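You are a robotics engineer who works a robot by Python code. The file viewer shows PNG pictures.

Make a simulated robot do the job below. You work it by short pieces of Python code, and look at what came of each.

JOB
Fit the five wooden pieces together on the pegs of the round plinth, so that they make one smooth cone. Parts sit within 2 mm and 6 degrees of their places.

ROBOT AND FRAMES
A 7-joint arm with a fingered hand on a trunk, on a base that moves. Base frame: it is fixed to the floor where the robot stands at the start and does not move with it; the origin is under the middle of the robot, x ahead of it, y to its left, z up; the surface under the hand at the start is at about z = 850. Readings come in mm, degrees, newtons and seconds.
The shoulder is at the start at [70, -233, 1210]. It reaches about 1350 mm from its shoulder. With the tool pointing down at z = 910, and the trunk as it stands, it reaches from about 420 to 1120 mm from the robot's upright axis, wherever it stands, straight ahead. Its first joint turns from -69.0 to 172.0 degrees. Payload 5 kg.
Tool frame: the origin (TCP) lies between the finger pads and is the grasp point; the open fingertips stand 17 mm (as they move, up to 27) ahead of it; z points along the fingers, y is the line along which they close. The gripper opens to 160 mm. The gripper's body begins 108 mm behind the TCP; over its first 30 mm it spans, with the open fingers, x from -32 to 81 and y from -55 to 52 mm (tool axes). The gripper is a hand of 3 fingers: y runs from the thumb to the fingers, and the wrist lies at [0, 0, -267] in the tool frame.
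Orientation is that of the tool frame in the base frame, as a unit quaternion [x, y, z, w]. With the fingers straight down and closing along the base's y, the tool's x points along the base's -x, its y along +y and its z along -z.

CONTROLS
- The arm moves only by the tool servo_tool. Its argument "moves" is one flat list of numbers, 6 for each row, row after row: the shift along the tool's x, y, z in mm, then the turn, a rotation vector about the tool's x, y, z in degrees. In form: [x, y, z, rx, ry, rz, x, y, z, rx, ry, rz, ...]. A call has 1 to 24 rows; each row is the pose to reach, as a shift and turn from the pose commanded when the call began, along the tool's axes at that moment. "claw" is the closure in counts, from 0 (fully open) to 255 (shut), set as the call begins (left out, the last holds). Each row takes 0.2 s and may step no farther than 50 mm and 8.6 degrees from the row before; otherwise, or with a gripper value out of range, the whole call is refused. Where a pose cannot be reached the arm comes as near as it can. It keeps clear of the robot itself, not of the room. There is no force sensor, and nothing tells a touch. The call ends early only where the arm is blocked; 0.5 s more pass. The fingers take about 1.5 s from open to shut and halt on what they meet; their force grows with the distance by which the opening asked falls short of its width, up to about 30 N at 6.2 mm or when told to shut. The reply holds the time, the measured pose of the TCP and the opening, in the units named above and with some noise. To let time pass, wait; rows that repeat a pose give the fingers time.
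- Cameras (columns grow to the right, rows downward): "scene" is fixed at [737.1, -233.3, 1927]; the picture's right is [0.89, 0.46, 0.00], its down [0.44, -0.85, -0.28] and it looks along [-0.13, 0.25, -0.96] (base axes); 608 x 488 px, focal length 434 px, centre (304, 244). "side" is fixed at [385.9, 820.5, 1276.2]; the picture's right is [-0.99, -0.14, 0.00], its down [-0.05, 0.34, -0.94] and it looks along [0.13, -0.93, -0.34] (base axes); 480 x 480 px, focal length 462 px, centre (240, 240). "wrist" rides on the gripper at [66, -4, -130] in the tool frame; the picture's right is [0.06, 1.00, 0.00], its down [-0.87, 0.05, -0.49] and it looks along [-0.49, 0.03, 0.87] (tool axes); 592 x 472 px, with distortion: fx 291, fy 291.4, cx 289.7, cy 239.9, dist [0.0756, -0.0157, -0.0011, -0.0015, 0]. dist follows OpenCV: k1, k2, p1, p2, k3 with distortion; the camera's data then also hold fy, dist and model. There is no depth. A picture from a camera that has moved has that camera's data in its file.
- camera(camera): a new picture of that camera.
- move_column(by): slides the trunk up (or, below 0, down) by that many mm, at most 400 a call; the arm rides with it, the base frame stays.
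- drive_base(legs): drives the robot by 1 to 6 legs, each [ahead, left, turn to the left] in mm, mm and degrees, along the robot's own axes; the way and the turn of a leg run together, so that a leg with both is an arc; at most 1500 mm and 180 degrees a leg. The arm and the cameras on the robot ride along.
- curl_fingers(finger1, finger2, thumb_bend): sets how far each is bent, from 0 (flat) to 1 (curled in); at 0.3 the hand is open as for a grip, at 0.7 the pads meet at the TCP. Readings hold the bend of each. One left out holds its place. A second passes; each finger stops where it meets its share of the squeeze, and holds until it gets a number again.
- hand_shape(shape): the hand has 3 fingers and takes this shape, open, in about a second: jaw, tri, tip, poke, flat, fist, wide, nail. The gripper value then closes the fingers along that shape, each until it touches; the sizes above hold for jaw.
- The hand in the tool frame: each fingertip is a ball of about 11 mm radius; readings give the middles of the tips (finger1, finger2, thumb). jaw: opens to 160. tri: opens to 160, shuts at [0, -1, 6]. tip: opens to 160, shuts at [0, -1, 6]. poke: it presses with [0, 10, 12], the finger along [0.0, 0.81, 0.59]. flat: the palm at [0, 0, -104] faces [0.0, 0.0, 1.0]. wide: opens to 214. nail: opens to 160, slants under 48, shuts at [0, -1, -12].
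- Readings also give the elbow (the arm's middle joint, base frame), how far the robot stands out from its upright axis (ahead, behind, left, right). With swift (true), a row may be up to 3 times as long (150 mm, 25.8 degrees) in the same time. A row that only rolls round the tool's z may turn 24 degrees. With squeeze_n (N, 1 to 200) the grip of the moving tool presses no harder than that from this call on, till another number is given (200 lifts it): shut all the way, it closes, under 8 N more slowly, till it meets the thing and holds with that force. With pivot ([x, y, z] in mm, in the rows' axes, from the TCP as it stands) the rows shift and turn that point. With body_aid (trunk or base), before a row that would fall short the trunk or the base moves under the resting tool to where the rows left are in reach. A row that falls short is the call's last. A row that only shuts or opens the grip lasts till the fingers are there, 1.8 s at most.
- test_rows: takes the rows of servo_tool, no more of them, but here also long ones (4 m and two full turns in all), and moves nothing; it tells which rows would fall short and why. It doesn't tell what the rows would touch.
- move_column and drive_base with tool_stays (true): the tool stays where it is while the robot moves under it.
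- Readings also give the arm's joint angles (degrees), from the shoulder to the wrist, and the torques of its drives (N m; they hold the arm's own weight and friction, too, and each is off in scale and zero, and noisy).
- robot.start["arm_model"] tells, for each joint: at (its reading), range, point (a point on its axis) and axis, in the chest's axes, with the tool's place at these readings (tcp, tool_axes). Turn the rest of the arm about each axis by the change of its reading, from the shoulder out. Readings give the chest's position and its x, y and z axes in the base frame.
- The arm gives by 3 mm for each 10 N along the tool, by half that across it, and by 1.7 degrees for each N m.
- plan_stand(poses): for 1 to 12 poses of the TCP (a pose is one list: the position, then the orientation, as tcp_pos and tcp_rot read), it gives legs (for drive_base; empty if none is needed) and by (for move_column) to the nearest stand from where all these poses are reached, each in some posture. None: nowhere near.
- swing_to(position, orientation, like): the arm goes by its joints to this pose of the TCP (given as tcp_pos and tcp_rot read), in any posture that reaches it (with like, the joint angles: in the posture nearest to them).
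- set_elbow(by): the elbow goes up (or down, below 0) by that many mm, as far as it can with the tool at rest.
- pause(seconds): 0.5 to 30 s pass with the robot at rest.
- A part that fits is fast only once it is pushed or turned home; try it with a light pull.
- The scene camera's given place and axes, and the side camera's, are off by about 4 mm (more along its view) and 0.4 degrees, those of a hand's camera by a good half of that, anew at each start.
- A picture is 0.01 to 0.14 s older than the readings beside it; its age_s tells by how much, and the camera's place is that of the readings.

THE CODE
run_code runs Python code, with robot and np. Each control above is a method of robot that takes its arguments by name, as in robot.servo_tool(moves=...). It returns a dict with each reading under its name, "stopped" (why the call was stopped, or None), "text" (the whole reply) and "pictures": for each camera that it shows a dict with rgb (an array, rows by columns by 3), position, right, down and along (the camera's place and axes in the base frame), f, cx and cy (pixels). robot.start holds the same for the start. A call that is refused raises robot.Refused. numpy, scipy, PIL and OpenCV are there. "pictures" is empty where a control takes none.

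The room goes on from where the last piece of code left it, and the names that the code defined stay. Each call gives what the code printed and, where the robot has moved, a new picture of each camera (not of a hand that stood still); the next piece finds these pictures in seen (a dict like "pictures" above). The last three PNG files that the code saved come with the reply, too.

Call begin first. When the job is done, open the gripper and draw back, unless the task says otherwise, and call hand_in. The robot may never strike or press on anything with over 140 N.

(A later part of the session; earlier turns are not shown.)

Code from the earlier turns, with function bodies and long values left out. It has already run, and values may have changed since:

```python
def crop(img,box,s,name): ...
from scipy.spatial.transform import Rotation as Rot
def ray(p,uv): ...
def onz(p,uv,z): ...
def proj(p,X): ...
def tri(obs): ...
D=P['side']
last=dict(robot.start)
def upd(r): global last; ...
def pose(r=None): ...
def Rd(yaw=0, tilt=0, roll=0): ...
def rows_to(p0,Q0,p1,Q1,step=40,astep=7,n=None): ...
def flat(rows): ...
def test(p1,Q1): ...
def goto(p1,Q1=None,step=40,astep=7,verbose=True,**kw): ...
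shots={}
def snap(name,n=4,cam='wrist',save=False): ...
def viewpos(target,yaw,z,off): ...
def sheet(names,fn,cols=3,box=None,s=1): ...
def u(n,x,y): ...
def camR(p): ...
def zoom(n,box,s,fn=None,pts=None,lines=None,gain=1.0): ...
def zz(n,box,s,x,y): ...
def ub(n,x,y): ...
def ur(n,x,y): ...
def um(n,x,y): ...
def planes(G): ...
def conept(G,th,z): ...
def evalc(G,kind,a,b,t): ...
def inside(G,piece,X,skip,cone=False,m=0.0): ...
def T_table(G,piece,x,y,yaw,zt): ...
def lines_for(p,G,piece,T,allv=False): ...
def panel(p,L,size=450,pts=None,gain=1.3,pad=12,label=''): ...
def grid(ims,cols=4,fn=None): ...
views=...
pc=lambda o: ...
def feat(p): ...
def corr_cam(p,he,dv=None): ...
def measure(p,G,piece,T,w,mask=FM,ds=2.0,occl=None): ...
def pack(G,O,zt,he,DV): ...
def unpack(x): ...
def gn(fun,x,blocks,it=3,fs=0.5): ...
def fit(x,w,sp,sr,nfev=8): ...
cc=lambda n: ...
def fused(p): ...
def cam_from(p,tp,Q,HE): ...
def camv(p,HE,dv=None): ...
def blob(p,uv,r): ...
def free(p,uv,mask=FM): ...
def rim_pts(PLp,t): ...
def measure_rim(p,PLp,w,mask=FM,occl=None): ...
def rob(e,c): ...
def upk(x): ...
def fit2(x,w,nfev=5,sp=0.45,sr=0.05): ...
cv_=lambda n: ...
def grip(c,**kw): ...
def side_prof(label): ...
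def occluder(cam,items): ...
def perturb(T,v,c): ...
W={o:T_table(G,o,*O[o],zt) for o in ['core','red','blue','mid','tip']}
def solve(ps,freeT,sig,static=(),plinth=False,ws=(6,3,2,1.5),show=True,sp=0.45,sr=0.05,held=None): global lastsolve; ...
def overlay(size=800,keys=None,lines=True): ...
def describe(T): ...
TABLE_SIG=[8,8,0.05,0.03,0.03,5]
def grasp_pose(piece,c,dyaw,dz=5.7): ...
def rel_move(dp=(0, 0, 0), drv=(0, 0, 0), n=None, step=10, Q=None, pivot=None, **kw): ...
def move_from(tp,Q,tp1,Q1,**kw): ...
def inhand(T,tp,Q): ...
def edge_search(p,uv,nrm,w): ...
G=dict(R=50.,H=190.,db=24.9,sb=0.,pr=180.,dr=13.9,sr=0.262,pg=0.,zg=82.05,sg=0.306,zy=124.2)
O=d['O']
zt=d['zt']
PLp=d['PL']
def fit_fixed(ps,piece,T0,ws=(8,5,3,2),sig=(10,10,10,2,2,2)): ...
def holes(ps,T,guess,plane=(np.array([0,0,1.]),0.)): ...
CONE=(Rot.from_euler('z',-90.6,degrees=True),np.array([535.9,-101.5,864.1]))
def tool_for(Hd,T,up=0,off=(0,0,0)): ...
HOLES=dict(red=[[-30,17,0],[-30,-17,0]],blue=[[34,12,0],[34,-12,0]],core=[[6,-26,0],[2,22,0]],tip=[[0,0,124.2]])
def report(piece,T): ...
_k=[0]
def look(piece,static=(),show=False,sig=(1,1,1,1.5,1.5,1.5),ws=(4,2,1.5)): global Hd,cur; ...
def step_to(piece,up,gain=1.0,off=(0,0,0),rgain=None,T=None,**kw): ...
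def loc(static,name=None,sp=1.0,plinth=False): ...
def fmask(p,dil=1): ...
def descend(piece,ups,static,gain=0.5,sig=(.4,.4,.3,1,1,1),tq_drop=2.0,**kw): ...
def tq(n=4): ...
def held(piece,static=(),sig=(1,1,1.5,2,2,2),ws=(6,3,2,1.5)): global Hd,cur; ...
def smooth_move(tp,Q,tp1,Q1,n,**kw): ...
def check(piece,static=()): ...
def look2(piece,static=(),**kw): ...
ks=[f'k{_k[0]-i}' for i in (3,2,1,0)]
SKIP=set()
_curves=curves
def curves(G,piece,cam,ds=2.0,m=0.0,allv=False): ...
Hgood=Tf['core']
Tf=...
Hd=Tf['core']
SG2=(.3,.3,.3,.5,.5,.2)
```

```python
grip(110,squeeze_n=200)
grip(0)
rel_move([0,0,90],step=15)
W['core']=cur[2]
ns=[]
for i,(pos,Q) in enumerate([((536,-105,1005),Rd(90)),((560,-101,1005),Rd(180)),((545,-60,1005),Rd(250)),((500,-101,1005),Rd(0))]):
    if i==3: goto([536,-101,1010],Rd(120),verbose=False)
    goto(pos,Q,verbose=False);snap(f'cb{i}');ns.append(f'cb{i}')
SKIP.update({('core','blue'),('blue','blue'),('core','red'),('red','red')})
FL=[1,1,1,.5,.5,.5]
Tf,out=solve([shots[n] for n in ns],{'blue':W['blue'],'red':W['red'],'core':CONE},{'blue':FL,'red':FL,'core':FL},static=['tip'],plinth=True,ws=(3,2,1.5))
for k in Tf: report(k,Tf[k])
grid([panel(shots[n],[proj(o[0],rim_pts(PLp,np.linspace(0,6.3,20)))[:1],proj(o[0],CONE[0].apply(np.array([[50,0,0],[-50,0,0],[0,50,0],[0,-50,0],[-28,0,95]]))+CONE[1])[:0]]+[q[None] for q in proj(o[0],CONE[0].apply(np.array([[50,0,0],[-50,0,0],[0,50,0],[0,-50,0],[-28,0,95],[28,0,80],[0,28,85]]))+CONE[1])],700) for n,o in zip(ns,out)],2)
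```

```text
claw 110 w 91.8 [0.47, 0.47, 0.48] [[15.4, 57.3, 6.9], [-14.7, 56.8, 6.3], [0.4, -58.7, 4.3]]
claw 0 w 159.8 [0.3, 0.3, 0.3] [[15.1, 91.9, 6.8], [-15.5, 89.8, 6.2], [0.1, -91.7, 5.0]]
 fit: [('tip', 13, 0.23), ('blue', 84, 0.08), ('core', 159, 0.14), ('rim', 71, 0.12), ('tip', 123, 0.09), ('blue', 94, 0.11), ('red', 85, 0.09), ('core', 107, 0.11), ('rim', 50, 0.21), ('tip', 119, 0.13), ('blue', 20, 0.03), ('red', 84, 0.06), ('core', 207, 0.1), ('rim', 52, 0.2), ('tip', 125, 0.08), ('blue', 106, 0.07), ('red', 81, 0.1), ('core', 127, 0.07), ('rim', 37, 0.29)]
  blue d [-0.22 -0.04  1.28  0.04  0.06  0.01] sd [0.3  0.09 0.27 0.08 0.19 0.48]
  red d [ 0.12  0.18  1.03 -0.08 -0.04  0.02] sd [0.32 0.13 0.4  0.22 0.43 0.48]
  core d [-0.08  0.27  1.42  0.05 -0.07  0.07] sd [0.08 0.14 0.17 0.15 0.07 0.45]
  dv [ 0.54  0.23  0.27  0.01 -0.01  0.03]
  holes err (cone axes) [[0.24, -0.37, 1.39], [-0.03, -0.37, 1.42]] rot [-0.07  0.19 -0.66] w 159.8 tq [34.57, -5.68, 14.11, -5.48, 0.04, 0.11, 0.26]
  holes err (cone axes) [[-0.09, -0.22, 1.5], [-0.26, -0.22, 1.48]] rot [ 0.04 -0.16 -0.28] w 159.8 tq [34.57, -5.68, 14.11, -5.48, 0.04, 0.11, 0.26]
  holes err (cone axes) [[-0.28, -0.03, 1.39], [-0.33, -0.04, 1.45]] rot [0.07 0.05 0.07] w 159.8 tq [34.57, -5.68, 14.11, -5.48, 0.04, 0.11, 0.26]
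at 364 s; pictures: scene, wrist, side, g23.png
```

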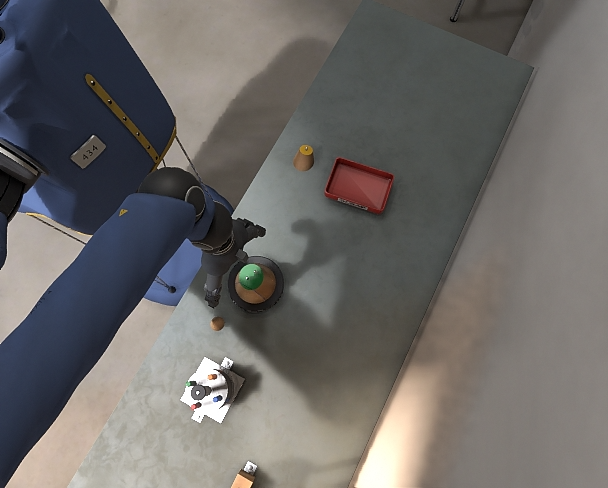

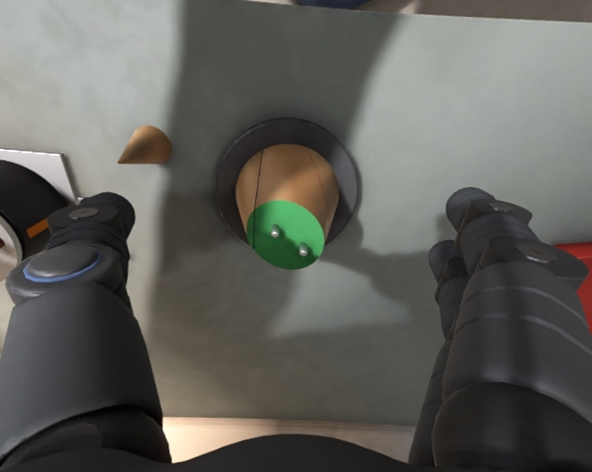

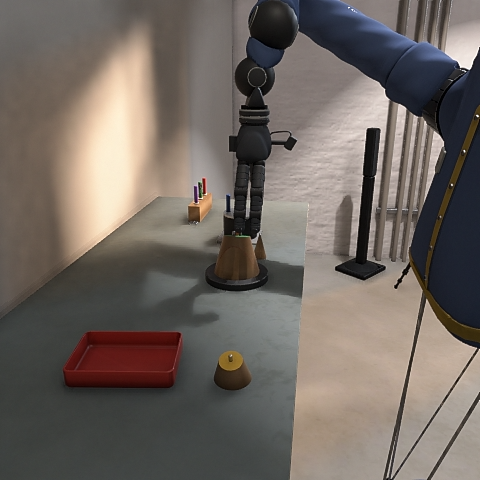

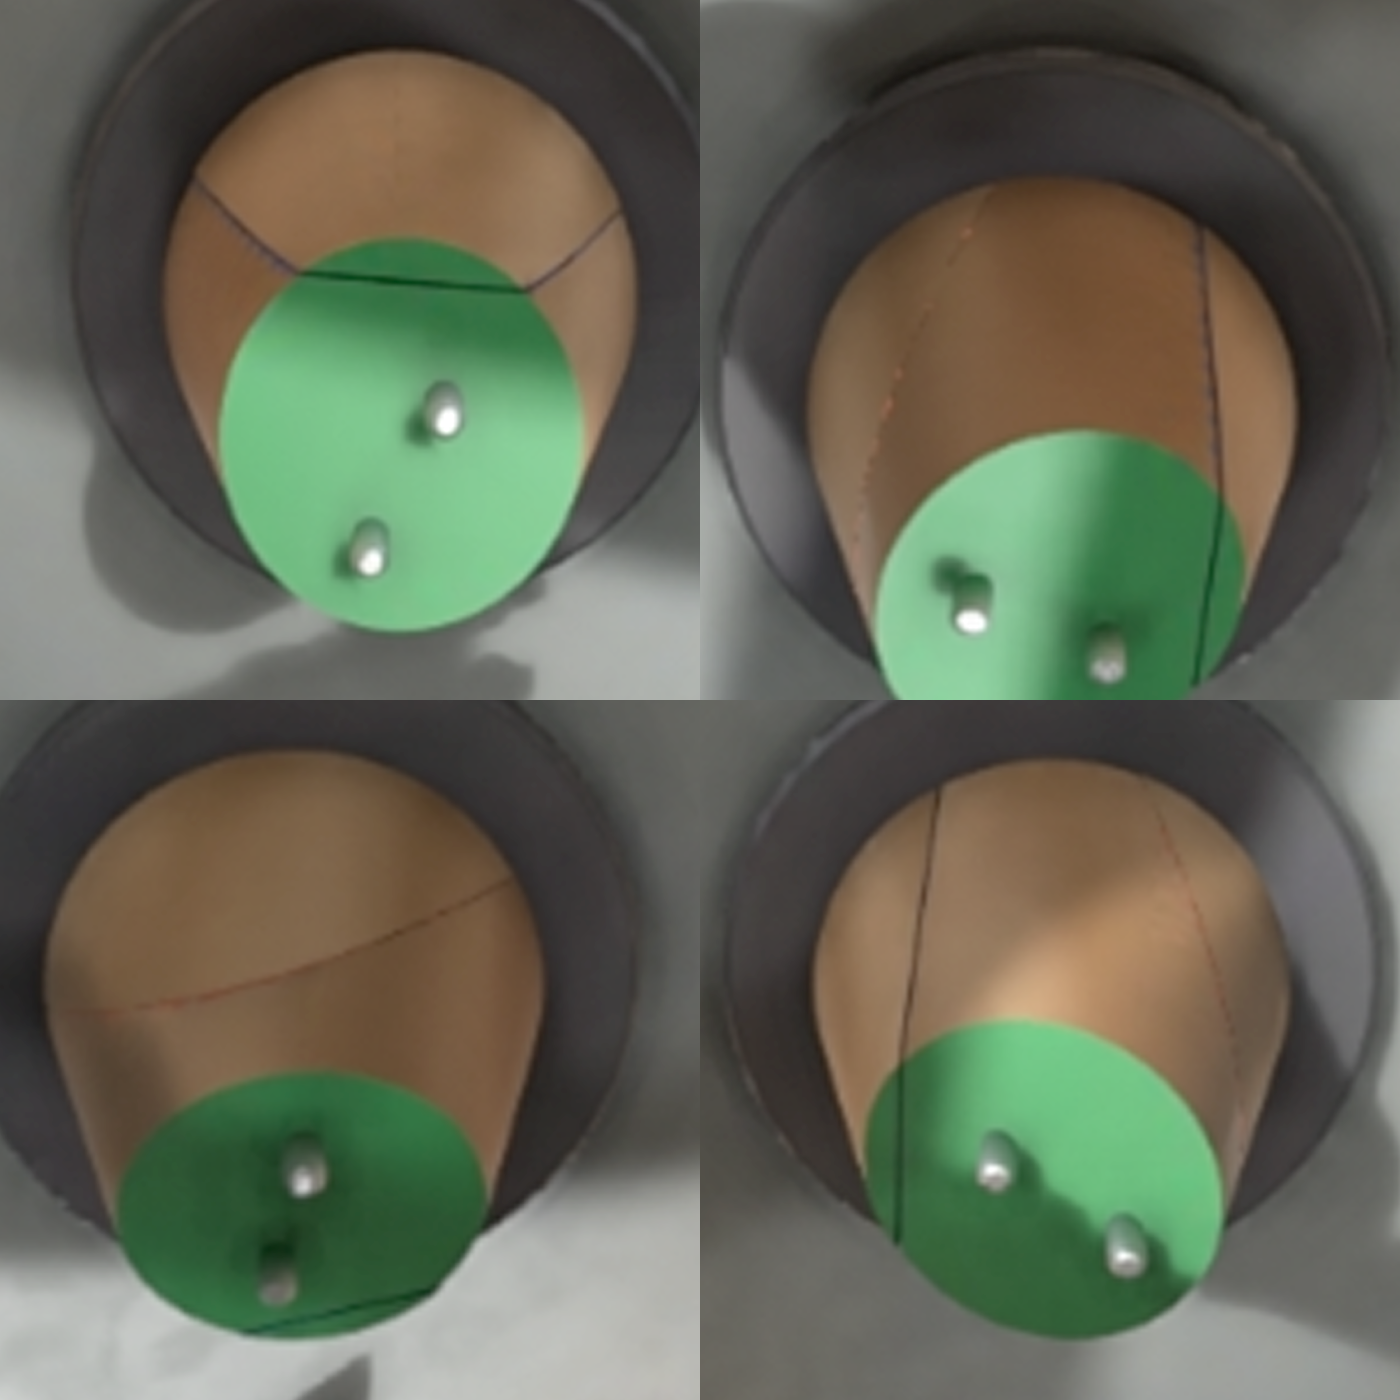

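```python
W.update(Tf);placed=['red','blue','core']
Cs=[o[0] for o in out]
g0=[np.array([-12,3.5,96.]),np.array([9,-6.5,90.])]
Tc0=T_table(G,'core',*O['core'],zt)
print([Tc0[0].inv().apply(np.array(a)-Tc0[1]) for a in ([725,-85.2,935],[743.5,-99.5,929])])
# peg tops picked in the panels (panel px -> image px)
def pan2img(n,o,xy,size=700):
    A=np.vstack([proj(o,rim_pts(PLp,np.linspace(0,6.3,20)))[:1],proj(o,CONE[0].apply(np.array([[50,0,0],[-50,0,0],[0,50,0],[0,-50,0],[-28,0,95],[28,0,80],[0,28,85]]))+CONE[1])])
    c=(A.min(0)+A.max(0))/2;h=int(np.ceil((A.max(0)-A.min(0)).max()/2+12));s=size/(2*h)
    return (np.array(xy)-size/2)/s+c
pk=[[(371,561),(271,620),(303,484),(426,560)],[(448,421),(407,668),(277,590),(295,478)]]
TP=[]
for a in pk:
    X,r_=tri([(C,pan2img(n,C,q)) for C,n,q in zip(Cs,ns,a)]);TP.append(W['core'][0].inv().apply(X-W['core'][1]));print(TP[-1],r_)
gp,gQ=grasp_pose('mid',[0,1.75,106],180);print(gp,gQ.apply([0,0,1]),gQ.apply([0,1,0]))
goto([520,0,1060],Rd(45),verbose=False)
grip(140)
print(test(gp,gQ)[:200])
goto(gp-gQ.apply([0,0,80]),gQ)
p=snap('m1');Tf,out=solve([p]+[shots[n] for n in views['mid'][:5]],{'mid':W['mid']},{'mid':TABLE_SIG});print(describe(W['mid']),describe(Tf['mid']))
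tp,Q=out[0][2:]
grid(overlay(500,keys=['mid']),3)
```

```text
[array([-10.59,   3.69,  85.88]), array([10.63, -6.13, 79.88])]
[-11.65   3.8   95.98] [array([ 0. , -0.1]), array([0.4, 0.4]), array([-0.2, -0.6]), array([-0.1,  0.4])]
[ 9.05 -6.01 89.57] [array([-0.6, -0.1]), array([-0. ,  0.1]), array([-0.3,  0.1]), array([ 0. , -0.2])]
[487.16 264.98 877.47] [ 0.   -0.29 -0.96] [-1.   -0.01 -0.  ]
claw 140 w 69.7 [0.53, 0.53, 0.53] [[15.1, 44.6, 5.5], [-14.7, 45.5, 6.4], [-0.1, -46.9, 5.1]]
every row is in reach
fingertips at the last pose, as now bent (base frame): [[444.0, 248.0, 875.0], [443.0, 277.0, 866.0], [535.0, 264.0, 872.0]]
at [486.2 287.4 952.7] err [-0.8  -0.98 -1.27] rot err [0.02 0.03 0.33] j [124.8, -20.7, -107.7, 99.1, -71.9, 35.0, 23.5] w 71.9
 fit: [('mid', 137, 0.15), ('mid', 174, 0.08), ('mid', 174, 0.09), ('mid', 172, 0.08), ('mid', 187, 0.17), ('mid', 157, 0.09)]
  mid d [-0.16 -0.05 -0.02  0.01 -0.   -0.5 ] sd [0.19 0.19 0.05 0.03 0.03 0.31]
  dv [-0.54 -0.54  0.06 -0.01  0.01 -0.01]
origin [486.14 232.28 770.66] yaw -89.60 lean [-0.12 16.76] origin [485.72 232.25 770.64] yaw -90.10 lean [ 0.03 16.76]
at 372 s; pictures: scene, wrist, side, g24.png
```

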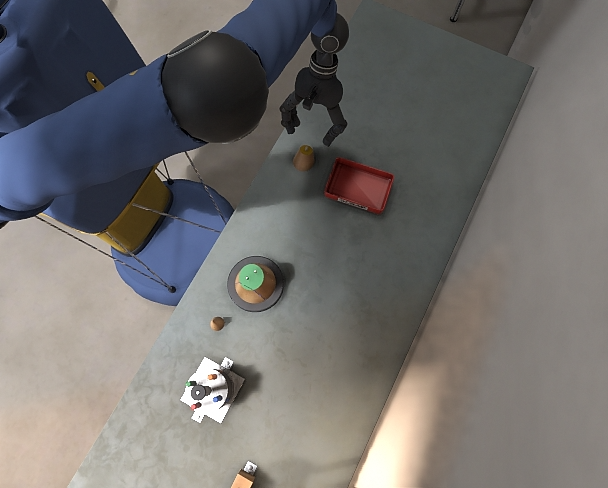

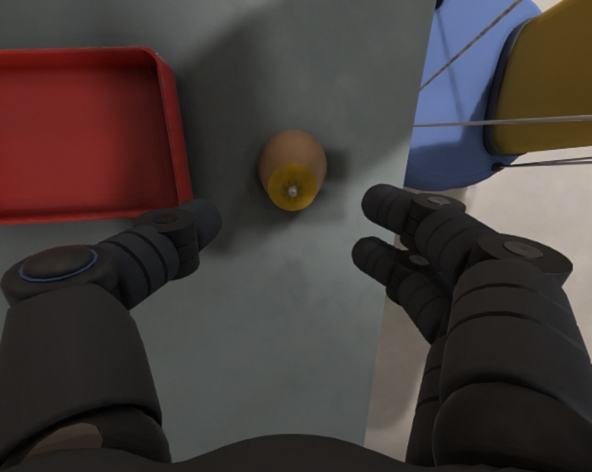

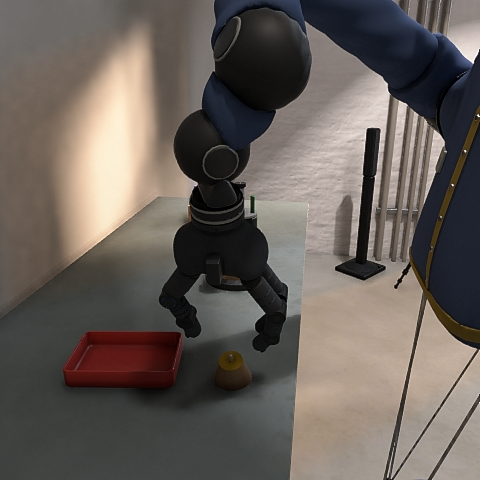

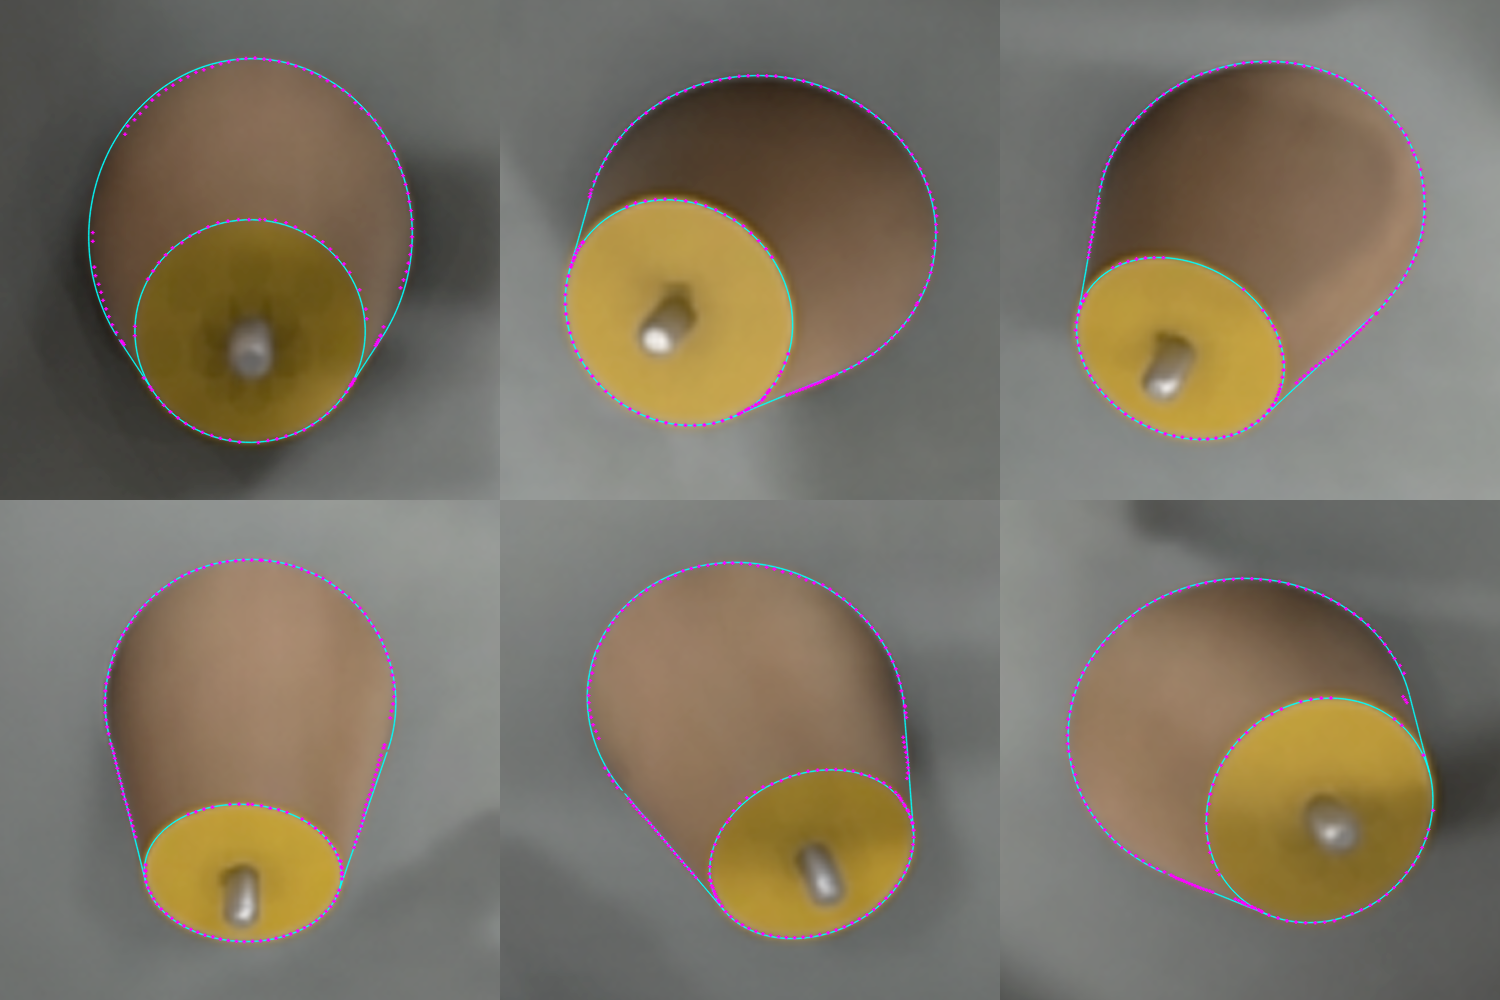

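```python
W.update(Tf);HOLES['mid']=[[-12,4,85.7],[9,-6,79.3]]
gp,gQ=grasp_pose('mid',[0,1.75,106.5],180)
move_from(tp,Q,gp-gQ.apply([0,0,12]),gQ,step=10)
tp,Q=loc(['mid'],'m2');print('err tool',Q.inv().apply(tp-gp),(Q*gQ.inv()).as_rotvec(degrees=True),last['joint angles'])
move_from(tp,Q,gp,gQ,step=5)
tp,Q=loc(['mid'],'m3');print('err tool',Q.inv().apply(tp-gp),(Q*gQ.inv()).as_rotvec(degrees=True),last['joint angles'])
if np.abs(Q.inv().apply(tp-gp))[:2].max()>0.7:
    move_from(tp,Q,gp,gQ);tp,Q=loc(['mid'],'m4');print('err tool',Q.inv().apply(tp-gp),(Q*gQ.inv()).as_rotvec(degrees=True))
assert np.abs(Q.inv().apply(tp-gp)).max()<1.5
Hd=inhand(W['mid'],tp,Q)
grip(255,squeeze_n=6);held('mid',sig=(1,1,.5,1,1,1))
grip(255,squeeze_n=18);held('mid',sig=(1,1,.5,1,1,1))
for i in range(3):
    rel_move([0,0,2]);dd=held('mid',sig=(1,1,1,1,1,1))
    if abs(dd[2])>1.5: break
grid(overlay(700,keys=['mid']),1)
```

```text
fit: [('mid', 151, 0.13)]
  dv [-0.2   0.14  0.72 -0.02 -0.01  0.  ]
err tool [ -0.07  -0.38 -13.44] [-0.08  0.03 -0.17] [119.7, -20.5, -110.9, 101.1, -70.0, 29.8, 26.5]
 fit: [('mid', 163, 0.13)]
  dv [-0.63 -0.87  0.48 -0.01  0.    0.  ]
err tool [-0.14  0.09 -0.82] [-0.06 -0.01 -0.11] [118.7, -20.5, -111.6, 101.5, -69.7, 28.7, 26.9]
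claw 255 w 38.3 [0.6, 0.6, 0.61] [[15.0, 31.0, 5.9], [-15.3, 30.5, 6.1], [0.4, -28.6, 4.1]]
 slip [ 0.08  2.03 -0.03] [ 0.16 -0.2   0.2 ] n 121 w 38.3 tcp z 878.24 origin [484.63 233.39 770.15] yaw -90.31 lean [-0.12 16.56]
claw 255 w 37.7 [0.6, 0.6, 0.62] [[14.9, 29.6, 6.4], [-14.8, 30.6, 6.0], [-0.5, -27.6, 3.8]]
 slip [ 0.01  0.27 -0.12] [0.5  0.06 0.08] n 116 w 37.7 tcp z 878.29 origin [485.19 233.36 770.35] yaw -90.39 lean [-0.61 16.62]
 slip [-0.04 -0.01  0.05] [ 0.25 -0.31  0.05] n 110 w 37.7 tcp z 879.78 origin [485.45 231.9  771.65] yaw -90.50 lean [-0.91 16.35]
 slip [ 0.04 -0.02 -0.05] [0.04 0.02 0.08] n 116 w 37.7 tcp z 881.54 origin [485.9  232.43 773.46] yaw -90.64 lean [-0.92 16.33]
 slip [ 0.03 -0.   -0.08] [0.02 0.   0.03] n 118 w 37.7 tcp z 883.63 origin [485.99 232.   775.66] yaw -90.62 lean [-0.96 16.36]
at 382 s; pictures: scene, wrist, side, g25.png
```

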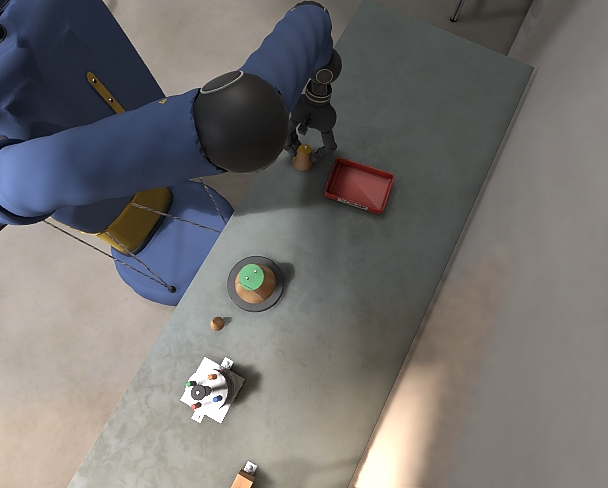

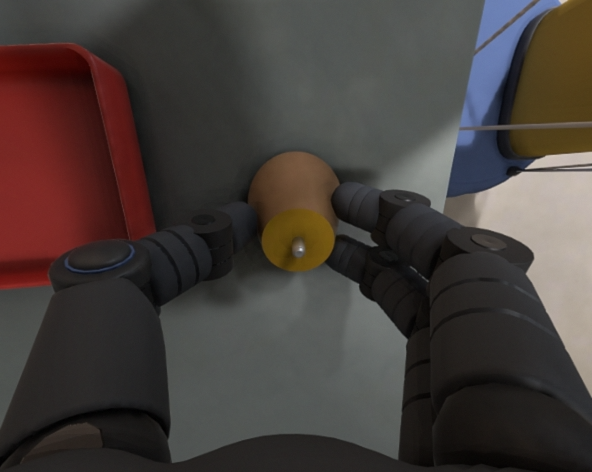

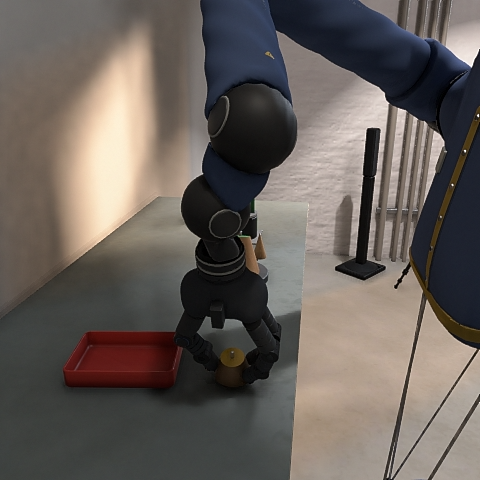

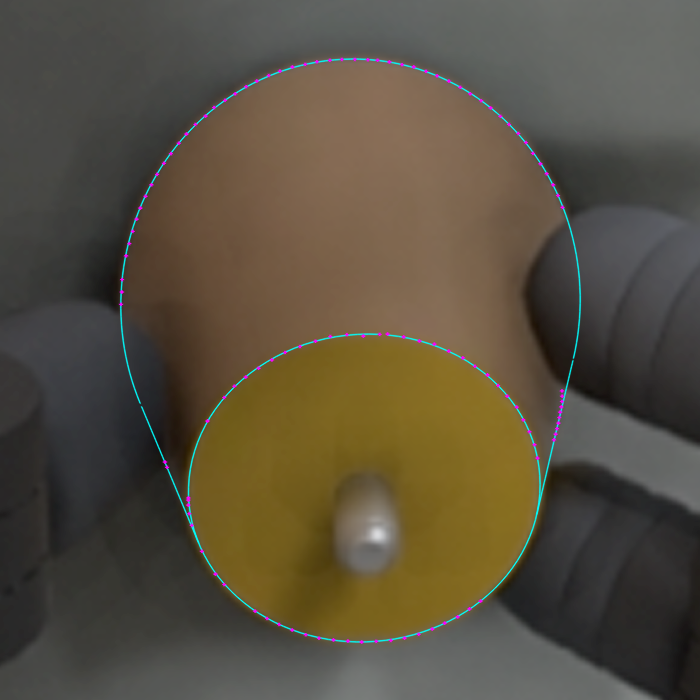

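```python
del W['mid'];W0=last['grip_width']
tp,Q=cur[:2]
smooth_move(tp,Q,tp+[10,0,160],Rd(90,0),16);check('mid')
goto([500,500,1170],Rd(95,-78),step=20,astep=4);check('mid')
ps=snap('ms_side',6,'side')
T=cur[2];offs=D['right']*5.5+np.array([2.71,-4.15,-2.24]);T0=(T[0],T[1]+offs)
Ts,xx=fit_fixed(ps,'mid',T0,ws=(4,3,2),sig=(1,1,1,.5,.5,.5));print(xx)
n_,d_=planes(G)['green']
hh=holes(ps,Ts,HOLES['mid'],(n_,d_));print(hh)
print('hole line',np.degrees(np.arctan2(*(hh[1][0]-hh[0][0])[::-1])),'peg line',np.degrees(np.arctan2(*(TP[1]-TP[0])[[1,0]])))
grid([panel(ps,lines_for(ps,G,'mid',Ts),800,pts=proj(ps,Ts[0].apply(HOLES['mid'])+Ts[1]),gain=1.5,pad=15)],1)
```

```text
slip [ 0.09 -0.03 -0.04] [0.03 0.12 0.02] n 132 w 37.7 tcp z 1043.45 origin [496.48 264.64 930.72] yaw -89.97 lean [-1.26 -0.55]
at [ 500.   501.3 1169.9] err [ 0.   1.3 -0.1] rot err [0.1  0.13 0.  ] j [93.5, 6.8, -88.1, 113.8, -13.8, -10.9, 6.6] w 37.1
 slip [-0.02 -0.21  0.06] [-0.36 -0.31 -0.03] n 123 w 37.1 tcp z 1169.23 origin [ 488.03  610.5  1146.76] yaw -87.24 lean [  4.25 -56.03]
[-1.22 -0.33  0.02  0.   -0.05 -0.2 ]
[(array([-12.28,   3.73]), np.float64(6.151477811837497)), (array([ 8.95, -6.03]), np.float64(6.3350225295615425))]
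hole line -24.68586594584647 peg line -25.37567232962959
at 392 s; pictures: scene, wrist, side, g26.png
```

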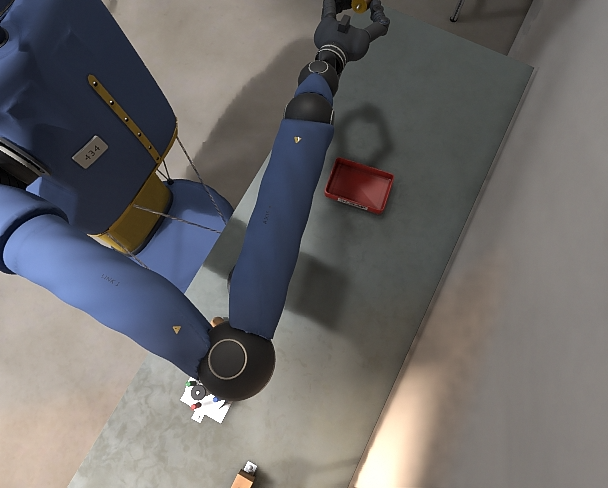

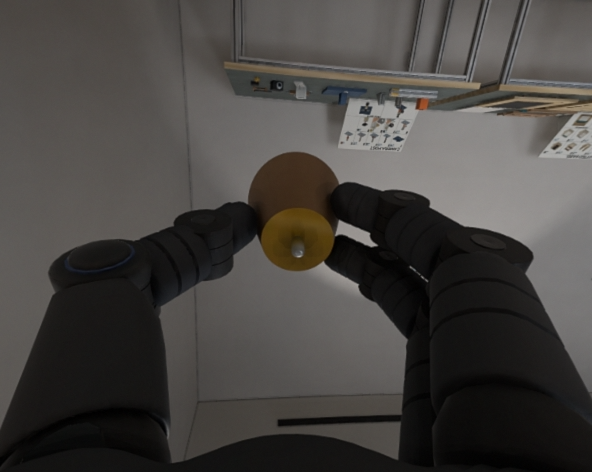

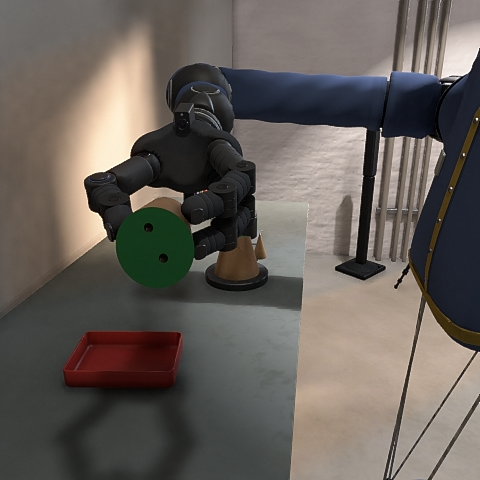

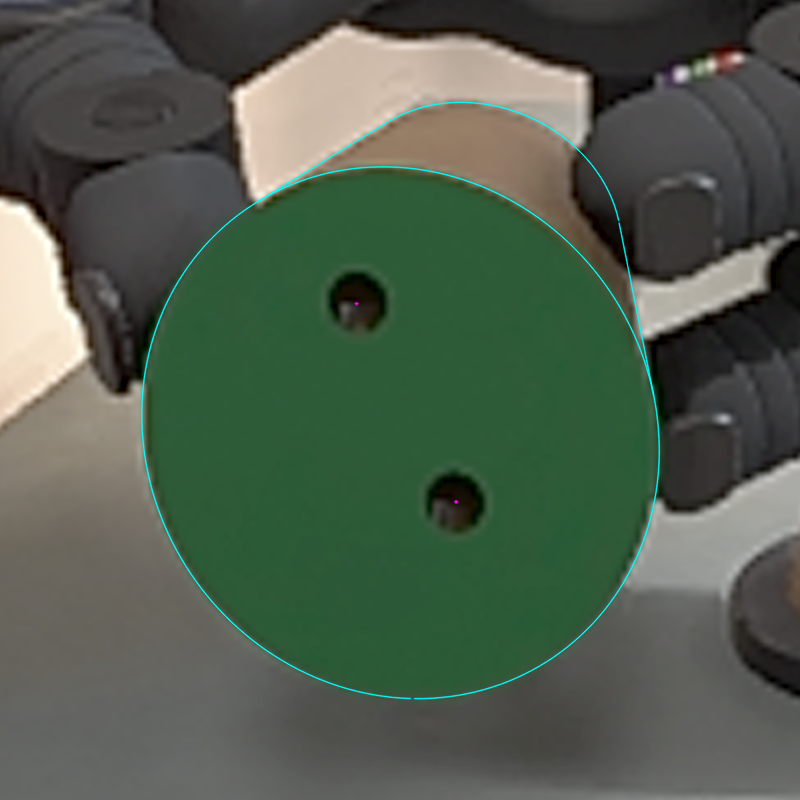

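```python
CONE0=CONE;CONE=(Rot.from_euler('z',-90.6,degrees=True),W['core'][1].copy());print(CONE[1])
goto([540,250,1150],Rd(90,-20),step=20,astep=4,verbose=False)
tp1,Q1=tool_for(Hd,CONE,100)
goto(tp1,Q1,step=20,astep=4);check('mid')
tp,Q=cur[:2];tp1,Q1=tool_for(Hd,CONE,35)
smooth_move(tp,Q,tp1,Q1,10)
SG=(.3,.3,.3,.5,.5,.3)
e,rv=look2('mid',['tip'],show=True,sig=SG,ws=(3,2,1.5))
for up,g_ in ((22,1),(15,.8),(12.5,.6)):
    step_to('mid',up,gain=g_);e,rv=look2('mid',['tip'],sig=SG,ws=(3,2,1.5))
grid(overlay(900,keys=['core','blue','mid']),1)
```

```text
[ 535.86 -101.19  865.53]
at [ 540.1 -100.9 1081. ] err [ 0.92 -0.17  2.71] rot err [-0.22 -0.42  0.36] j [134.8, 32.3, -110.5, 131.0, -69.8, 31.4, 7.1] w 37.1
 slip [-0.1   0.02  0.34] [ 0.12 -0.39 -0.05] n 119 w 37.1 tcp z 1080.46 origin [ 537.88 -100.18  967.34] yaw -90.16 lean [-0.49 -0.19]
 fit: [('blue', 87, 0.1), ('core', 62, 0.2), ('tip', 21, 0.16), ('mid', 94, 0.06), ('rim', 52, 0.11)]
  mid d [-0.02 -0.02  0.05  0.01 -0.04  0.  ] sd [0.1  0.07 0.21 0.18 0.17 0.3 ]
  dv [ 0.86  0.12  0.76 -0.   -0.01  0.01]
  in-hand change [-0.02 -0.02  0.05] [ 0.01 -0.04  0.  ]
  holes err (cone axes) [[0.44, 0.44, 34.57], [0.44, 0.47, 34.5]] rot [0.03 0.16 0.08] w 37.0 tq [36.65, -4.91, 14.4, -6.75, -0.07, 0.11, 0.24]
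cmd [ -0.44  -0.45 -12.54] [-0.03 -0.16 -0.08]
  in-hand change [-0.02 -0.02  0.05] [ 0.02 -0.    0.01]
  holes err (cone axes) [[-0.4, 0.3, 23.23], [-0.41, 0.34, 23.16]] rot [0.1  0.16 0.09] w 37.0 tq [36.79, -5.43, 14.58, -6.36, -0.12, 0.12, 0.22]
cmd [ 0.32 -0.26 -8.2 ] [-0.08 -0.13 -0.07]
  in-hand change [-0.01 -0.56  0.2 ] [-0.89 -0.27  0.01]
  holes err (cone axes) [[-0.46, 0.18, 14.33], [-0.58, -0.14, 14.45]] rot [-1.26  0.28 -0.49] w 36.1 tq [36.84, -4.85, 14.46, -6.25, -0.09, -0.01, 0.3]
Traceback (most recent call last):
  File "code64", line 11, in <module>
    step_to('mid',up,gain=g_);e,rv=look2('mid',['tip'],sig=SG,ws=(3,2,1.5))
                                   ~~~~~^^^^^^^^^^^^^^^^^^^^^^^^^^^^^^^^^^^
  File "code54", line 7, in look2
    assert last['grip_width']>W0-1.5,'slip'
           ^^^^^^^^^^^^^^^^^^^^^^^^^
AssertionError: slip
at 407 s; pictures: scene, wrist, side
```

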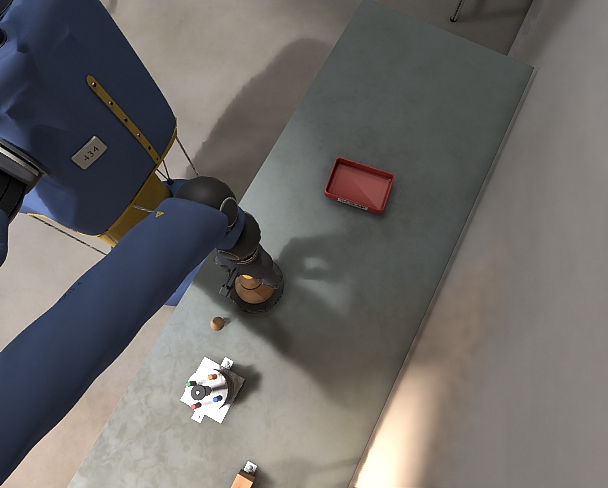

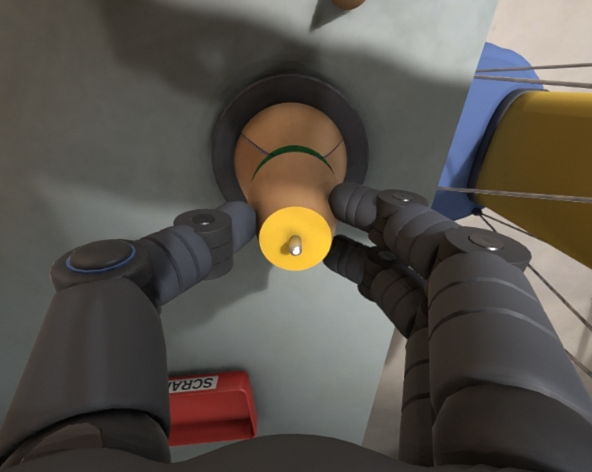

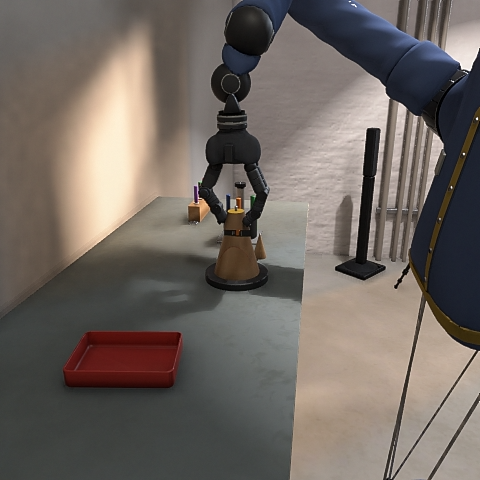

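```python
W0=last['grip_width']
e,rv=look2('mid',['tip'],show=True,sig=(.6,.6,.6,1.5,1.5,.5),ws=(3,2,1.5))
for up,g_ in ((13,.9),(11.8,.6)):
    step_to('mid',up,gain=g_);e,rv=look2('mid',['tip'],sig=SG,ws=(3,2,1.5))
grid(overlay(900,keys=['core','blue','mid']),1)
```

```text
fit: [('blue', 78, 0.07), ('core', 64, 0.12), ('tip', 13, 0.11), ('mid', 87, 0.06), ('rim', 51, 0.14)]
  mid d [-0.06 -0.01  0.14 -0.16  0.    0.03] sd [0.13 0.08 0.28 0.22 0.2  0.5 ]
  dv [-0.25 -0.04  0.44 -0.01  0.    0.  ]
  in-hand change [-0.06 -0.01  0.14] [-0.16  0.    0.03]
  holes err (cone axes) [[-0.51, 0.17, 14.21], [-0.63, -0.18, 14.35]] rot [-1.42  0.28 -0.53] w 36.1 tq [37.02, -5.22, 14.52, -6.2, -0.02, 0.11, 0.24]
cmd [ 0.51  0.   -1.28] [ 1.27 -0.25  0.48]
  in-hand change [ 0.01 -0.02  0.  ] [0.03 0.   0.01]
  holes err (cone axes) [[-0.04, -0.26, 12.5], [-0.03, -0.27, 12.55]] rot [-0.07 -0.11 -0.03] w 36.1 tq [36.99, -5.23, 14.61, -5.5, -0.13, 0.15, 0.2]
cmd [ 0.02  0.16 -0.73] [0.04 0.07 0.02]
  in-hand change [-0.   -0.01  0.01] [0.   0.   0.01]
  holes err (cone axes) [[-0.01, -0.2, 12.48], [-0.01, -0.23, 12.54]] rot [-0.07 -0.12 -0.04] w 36.1 tq [36.44, -4.99, 14.75, -6.1, -0.02, 0.19, 0.2]
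at 409 s; pictures: scene, wrist, side, g27.png
```

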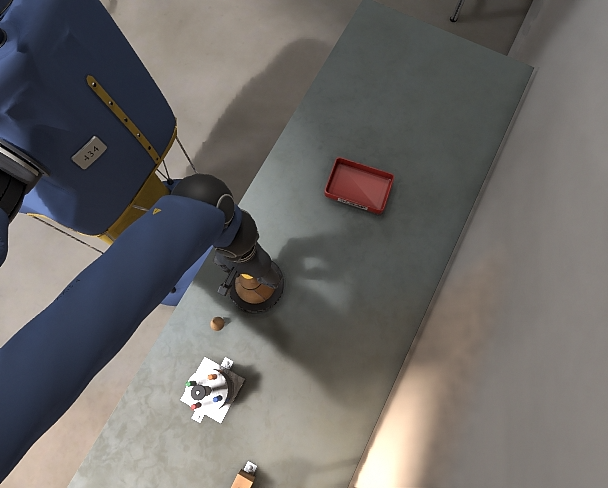

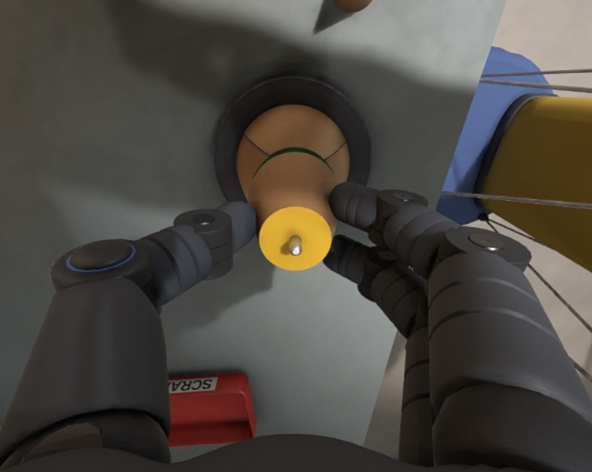

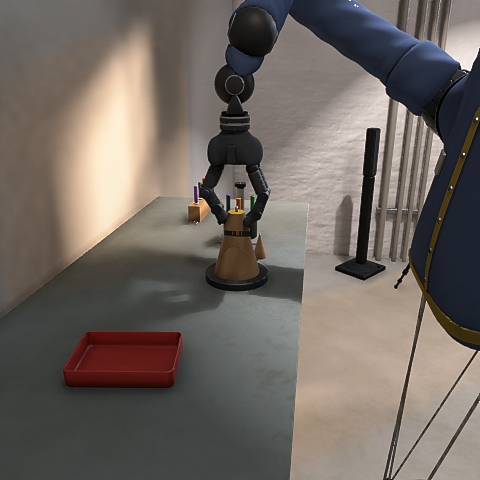

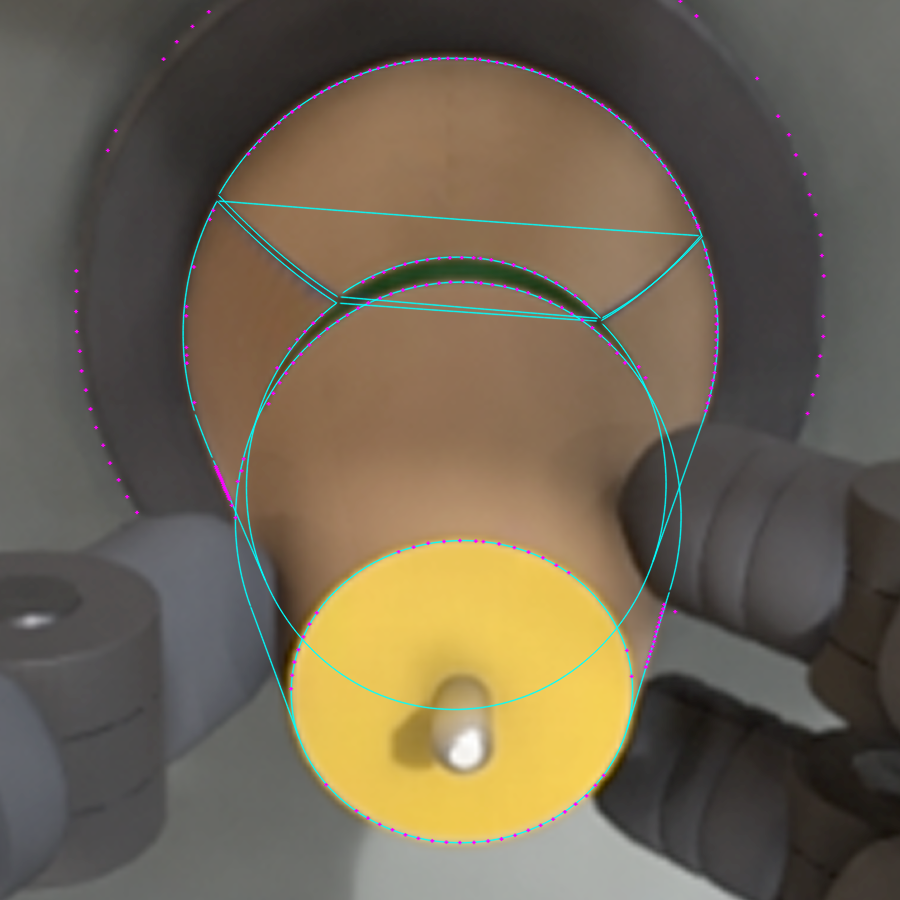

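```python
SKIP.update({('core','green'),('blue','green'),('mid','green')})
descend('mid',(10,8,6,4),['tip'],gain=0.3,sig=(.3,.3,.2,.2,.2,.1),tq_drop=2.2,off=(0,-0.1,0))
```

```text
cmd [ 0.    0.03 -2.51] [0.02 0.04 0.01]
  in-hand change [0.03 0.08 0.01] [ 0.03 -0.    0.  ]
  holes err (cone axes) [[0.63, -0.19, 8.68], [0.64, -0.23, 8.75]] rot [-0.12 -0.13 -0.07] w 35.7 tq [37.69, -4.95, 14.31, -4.91, -0.03, 0.26, 0.28]
cmd [-0.19  0.03 -0.72] [0.04 0.04 0.02]
  in-hand change [0.01 0.05 0.01] [-0.    0.01 -0.  ]
  holes err (cone axes) [[-0.1, -0.18, 8.55], [-0.08, -0.21, 8.63]] rot [-0.12 -0.17 -0.03] w 35.5 tq [36.73, -4.68, 14.43, -5.56, -0.15, 0.09, 0.27]
cmd [ 0.03  0.03 -2.59] [0.04 0.05 0.01]
  in-hand change [0.18 0.02 0.01] [ 0.02 -0.07  0.  ]
  holes err (cone axes) [[0.84, -0.34, 5.67], [0.84, -0.37, 5.71]] rot [-0.09 -0.08 -0.05] w 35.5 tq [36.55, -4.36, 13.93, -4.88, -0.31, 0.41, 0.21]
cmd [-0.25  0.08 -1.69] [0.03 0.02 0.01]
  in-hand change [-0.17  0.13  0.01] [0.09 0.07 0.  ]
  holes err (cone axes) [[-0.09, -0.63, 4.38], [-0.07, -0.64, 4.43]] rot [ 0.01 -0.15 -0.03] w 34.7 tq [36.95, -5.0, 14.05, -5.21, -0.15, 0.12, 0.27]
at 413 s; pictures: scene, wrist, side
```

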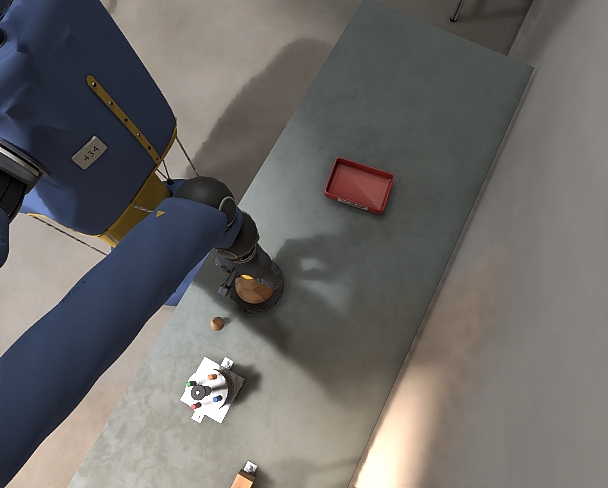

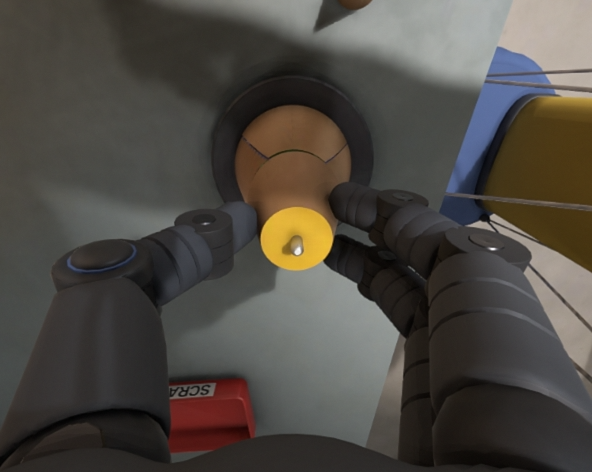

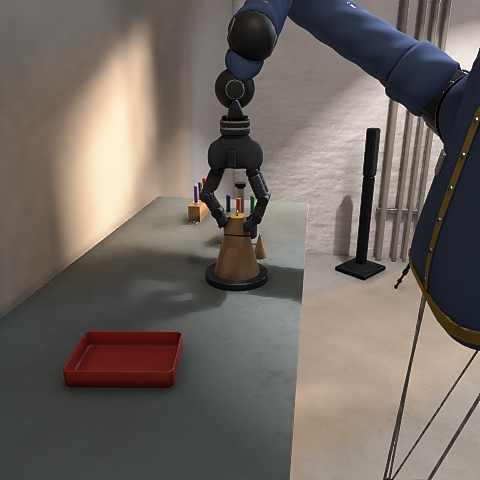

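```python
descend('mid',(2,0,-1.2,-1.5),['tip'],gain=0.15,sig=(.3,.3,.3,.2,.2,.1),tq_drop=2.2,off=(0,-0.1,0))
print(last['fingertips'])
```

```text
cmd [ 0.01  0.08 -2.4 ] [-0.    0.02  0.  ]
  in-hand change [0.01 0.13 0.12] [0.12 0.03 0.  ]
  holes err (cone axes) [[0.32, -0.65, 2.08], [0.33, -0.66, 2.13]] rot [ 0.06 -0.17 -0.05] w 34.7 tq [37.18, -4.32, 13.52, -4.73, -0.38, 0.33, 0.19]
cmd [-0.05  0.08 -2.11] [-0.01  0.03  0.01]
  in-hand change [-0.07  0.    0.12] [0.1  0.06 0.  ]
  holes err (cone axes) [[0.13, -0.51, 0.45], [0.1, -0.46, 0.31]] rot [ 0.58  0.13 -0.04] w 34.7 tq [35.71, -4.62, 13.47, -5.28, 0.0, -0.03, 0.17]
cmd [-0.02  0.06 -1.58] [-0.09 -0.02  0.01]
  in-hand change [-0.04  0.01 -0.08] [-0.03 -0.   -0.  ]
  holes err (cone axes) [[0.08, -0.11, -0.13], [0.08, -0.05, -0.23]] rot [0.4  0.07 0.05] w 34.7 tq [34.96, -5.26, 12.61, -5.38, 0.03, -0.22, 0.26]
cmd [-0.01 -0.   -1.32] [-0.06 -0.01 -0.01]
  in-hand change [-0.08 -0.02 -0.13] [-0.04 -0.   -0.  ]
  holes err (cone axes) [[0.21, -0.14, -0.21], [0.21, -0.08, -0.31]] rot [0.39 0.09 0.05] w 35.0 tq [33.38, -5.12, 11.15, -3.98, -0.15, 0.0, 0.3]
HALT
[[15.1, 29.2, 5.5], [-14.7, 29.1, 6.3], [-0.4, -27.8, 5.2]]
at 417 s; pictures: scene, wrist, side
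```

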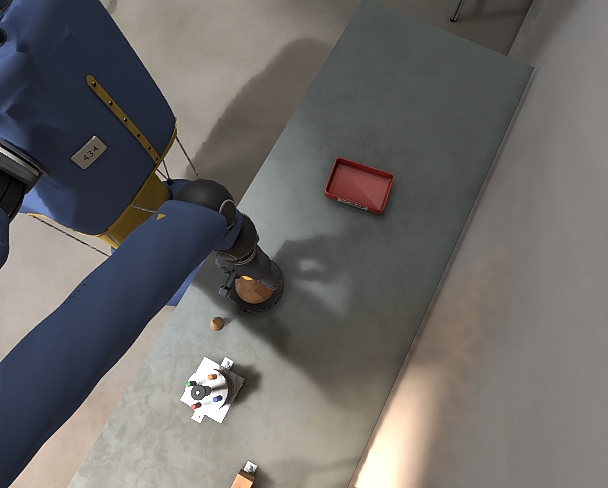

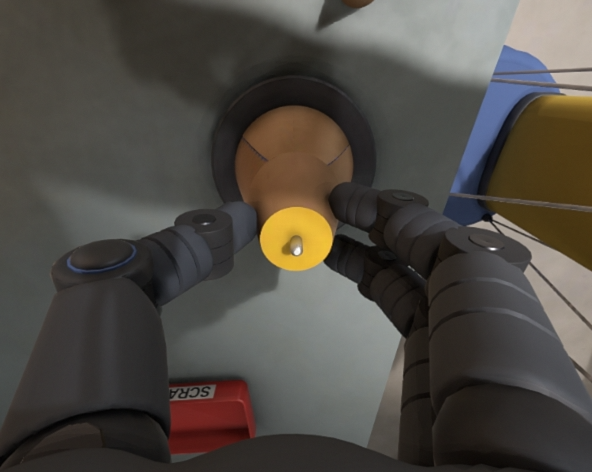

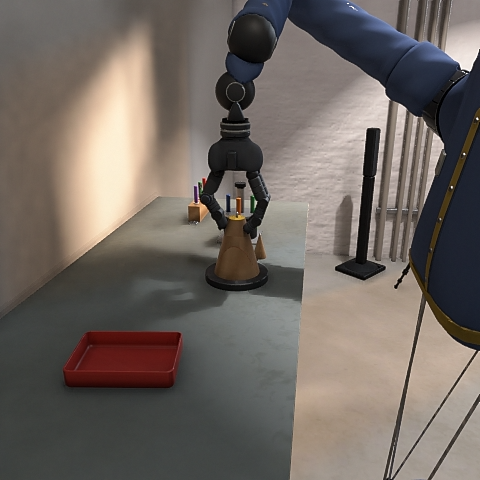

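```python
rel_move([0,0,2.2],n=2)
grip(150,squeeze_n=200)
rel_move([0,0,30],step=8)
rel_move([0,0,60],step=15)
W['mid']=cur[2];placed=['red','blue','core','mid']
p=snap('m_done');Tf,out=solve([p],{'mid':W['mid']},{'mid':[1,1,.5,.3,.3,.3]},static=['red','blue','core','tip'],plinth=True,ws=(3,2,1.5));W.update(Tf);report('mid',W['mid'])
W['tip']=(Rot.from_euler('z',-90.6,degrees=True),W['tip'][1])
gp,gQ=grasp_pose('tip',[0,2.7,124.2+21],180);print(gp)
grip(180)
p0_,Q0_=pose()
goto([gp[0],gp[1],p0_[2]],gQ,step=25,verbose=False)
print(test(gp,gQ)[:200])
goto(gp+[0,0,85],gQ,step=20)
p=snap('t1');Tf,out=solve([p],{'tip':W['tip']},{'tip':TABLE_SIG});print(describe(W['tip']),describe(Tf['tip']))
tp,Q=out[0][2:]
```

```text
claw 150 w 66.9 [0.53, 0.54, 0.53] [[15.1, 43.9, 5.6], [-15.0, 43.4, 6.0], [-0.4, -44.7, 3.4]]
 fit: [('blue', 64, 0.08), ('core', 60, 0.14), ('tip', 30, 0.24), ('mid', 30, 0.05), ('rim', 80, 0.08)]
  mid d [ 0.1  -0.11 -0.01 -0.   -0.01 -0.  ] sd [0.23 0.27 0.48 0.3  0.3  0.3 ]
  dv [-0.26  0.34  0.18  0.02  0.01  0.  ]
  holes err (cone axes) [[0.31, -0.04, -0.21], [0.31, 0.02, -0.31]] rot [0.39 0.08 0.05] w 66.2 tq [34.01, -6.63, 14.25, -8.01, -0.06, -0.01, 0.26]
[ 501.86 -229.8   875.82]
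claw 180 w 45.4 [0.59, 0.59, 0.59] [[15.0, 33.2, 6.5], [-14.6, 32.8, 5.8], [0.4, -34.8, 5.1]]
every row is in reach
fingertips at the last pose, as now bent (base frame): [[467.0, -245.0, 868.0], [468.0, -215.0, 869.0], [538.0, -231.0, 870.0]]
at [ 500.  -230.2  960.4] err [-1.86 -0.4  -0.42] rot err [ 0.    0.49 -0.05] j [132.3, 46.1, -123.6, 141.3, -67.6, 17.0, 0.7] w 46.1
 fit: [('tip', 128, 0.11)]
  tip d [-0.03 -0.2   0.   -0.   -0.    2.6 ] sd [0.46 0.49 0.05 0.03 0.03 1.9 ]
  dv [ 0.    0.   -0.01  0.    0.01 -0.  ]
origin [ 499.66 -229.77  724.92] yaw -90.60 lean [0. 0.] origin [ 499.63 -229.98  724.92] yaw -88.00 lean [-0.  0.]
at 427 s; pictures: scene, wrist, side
```

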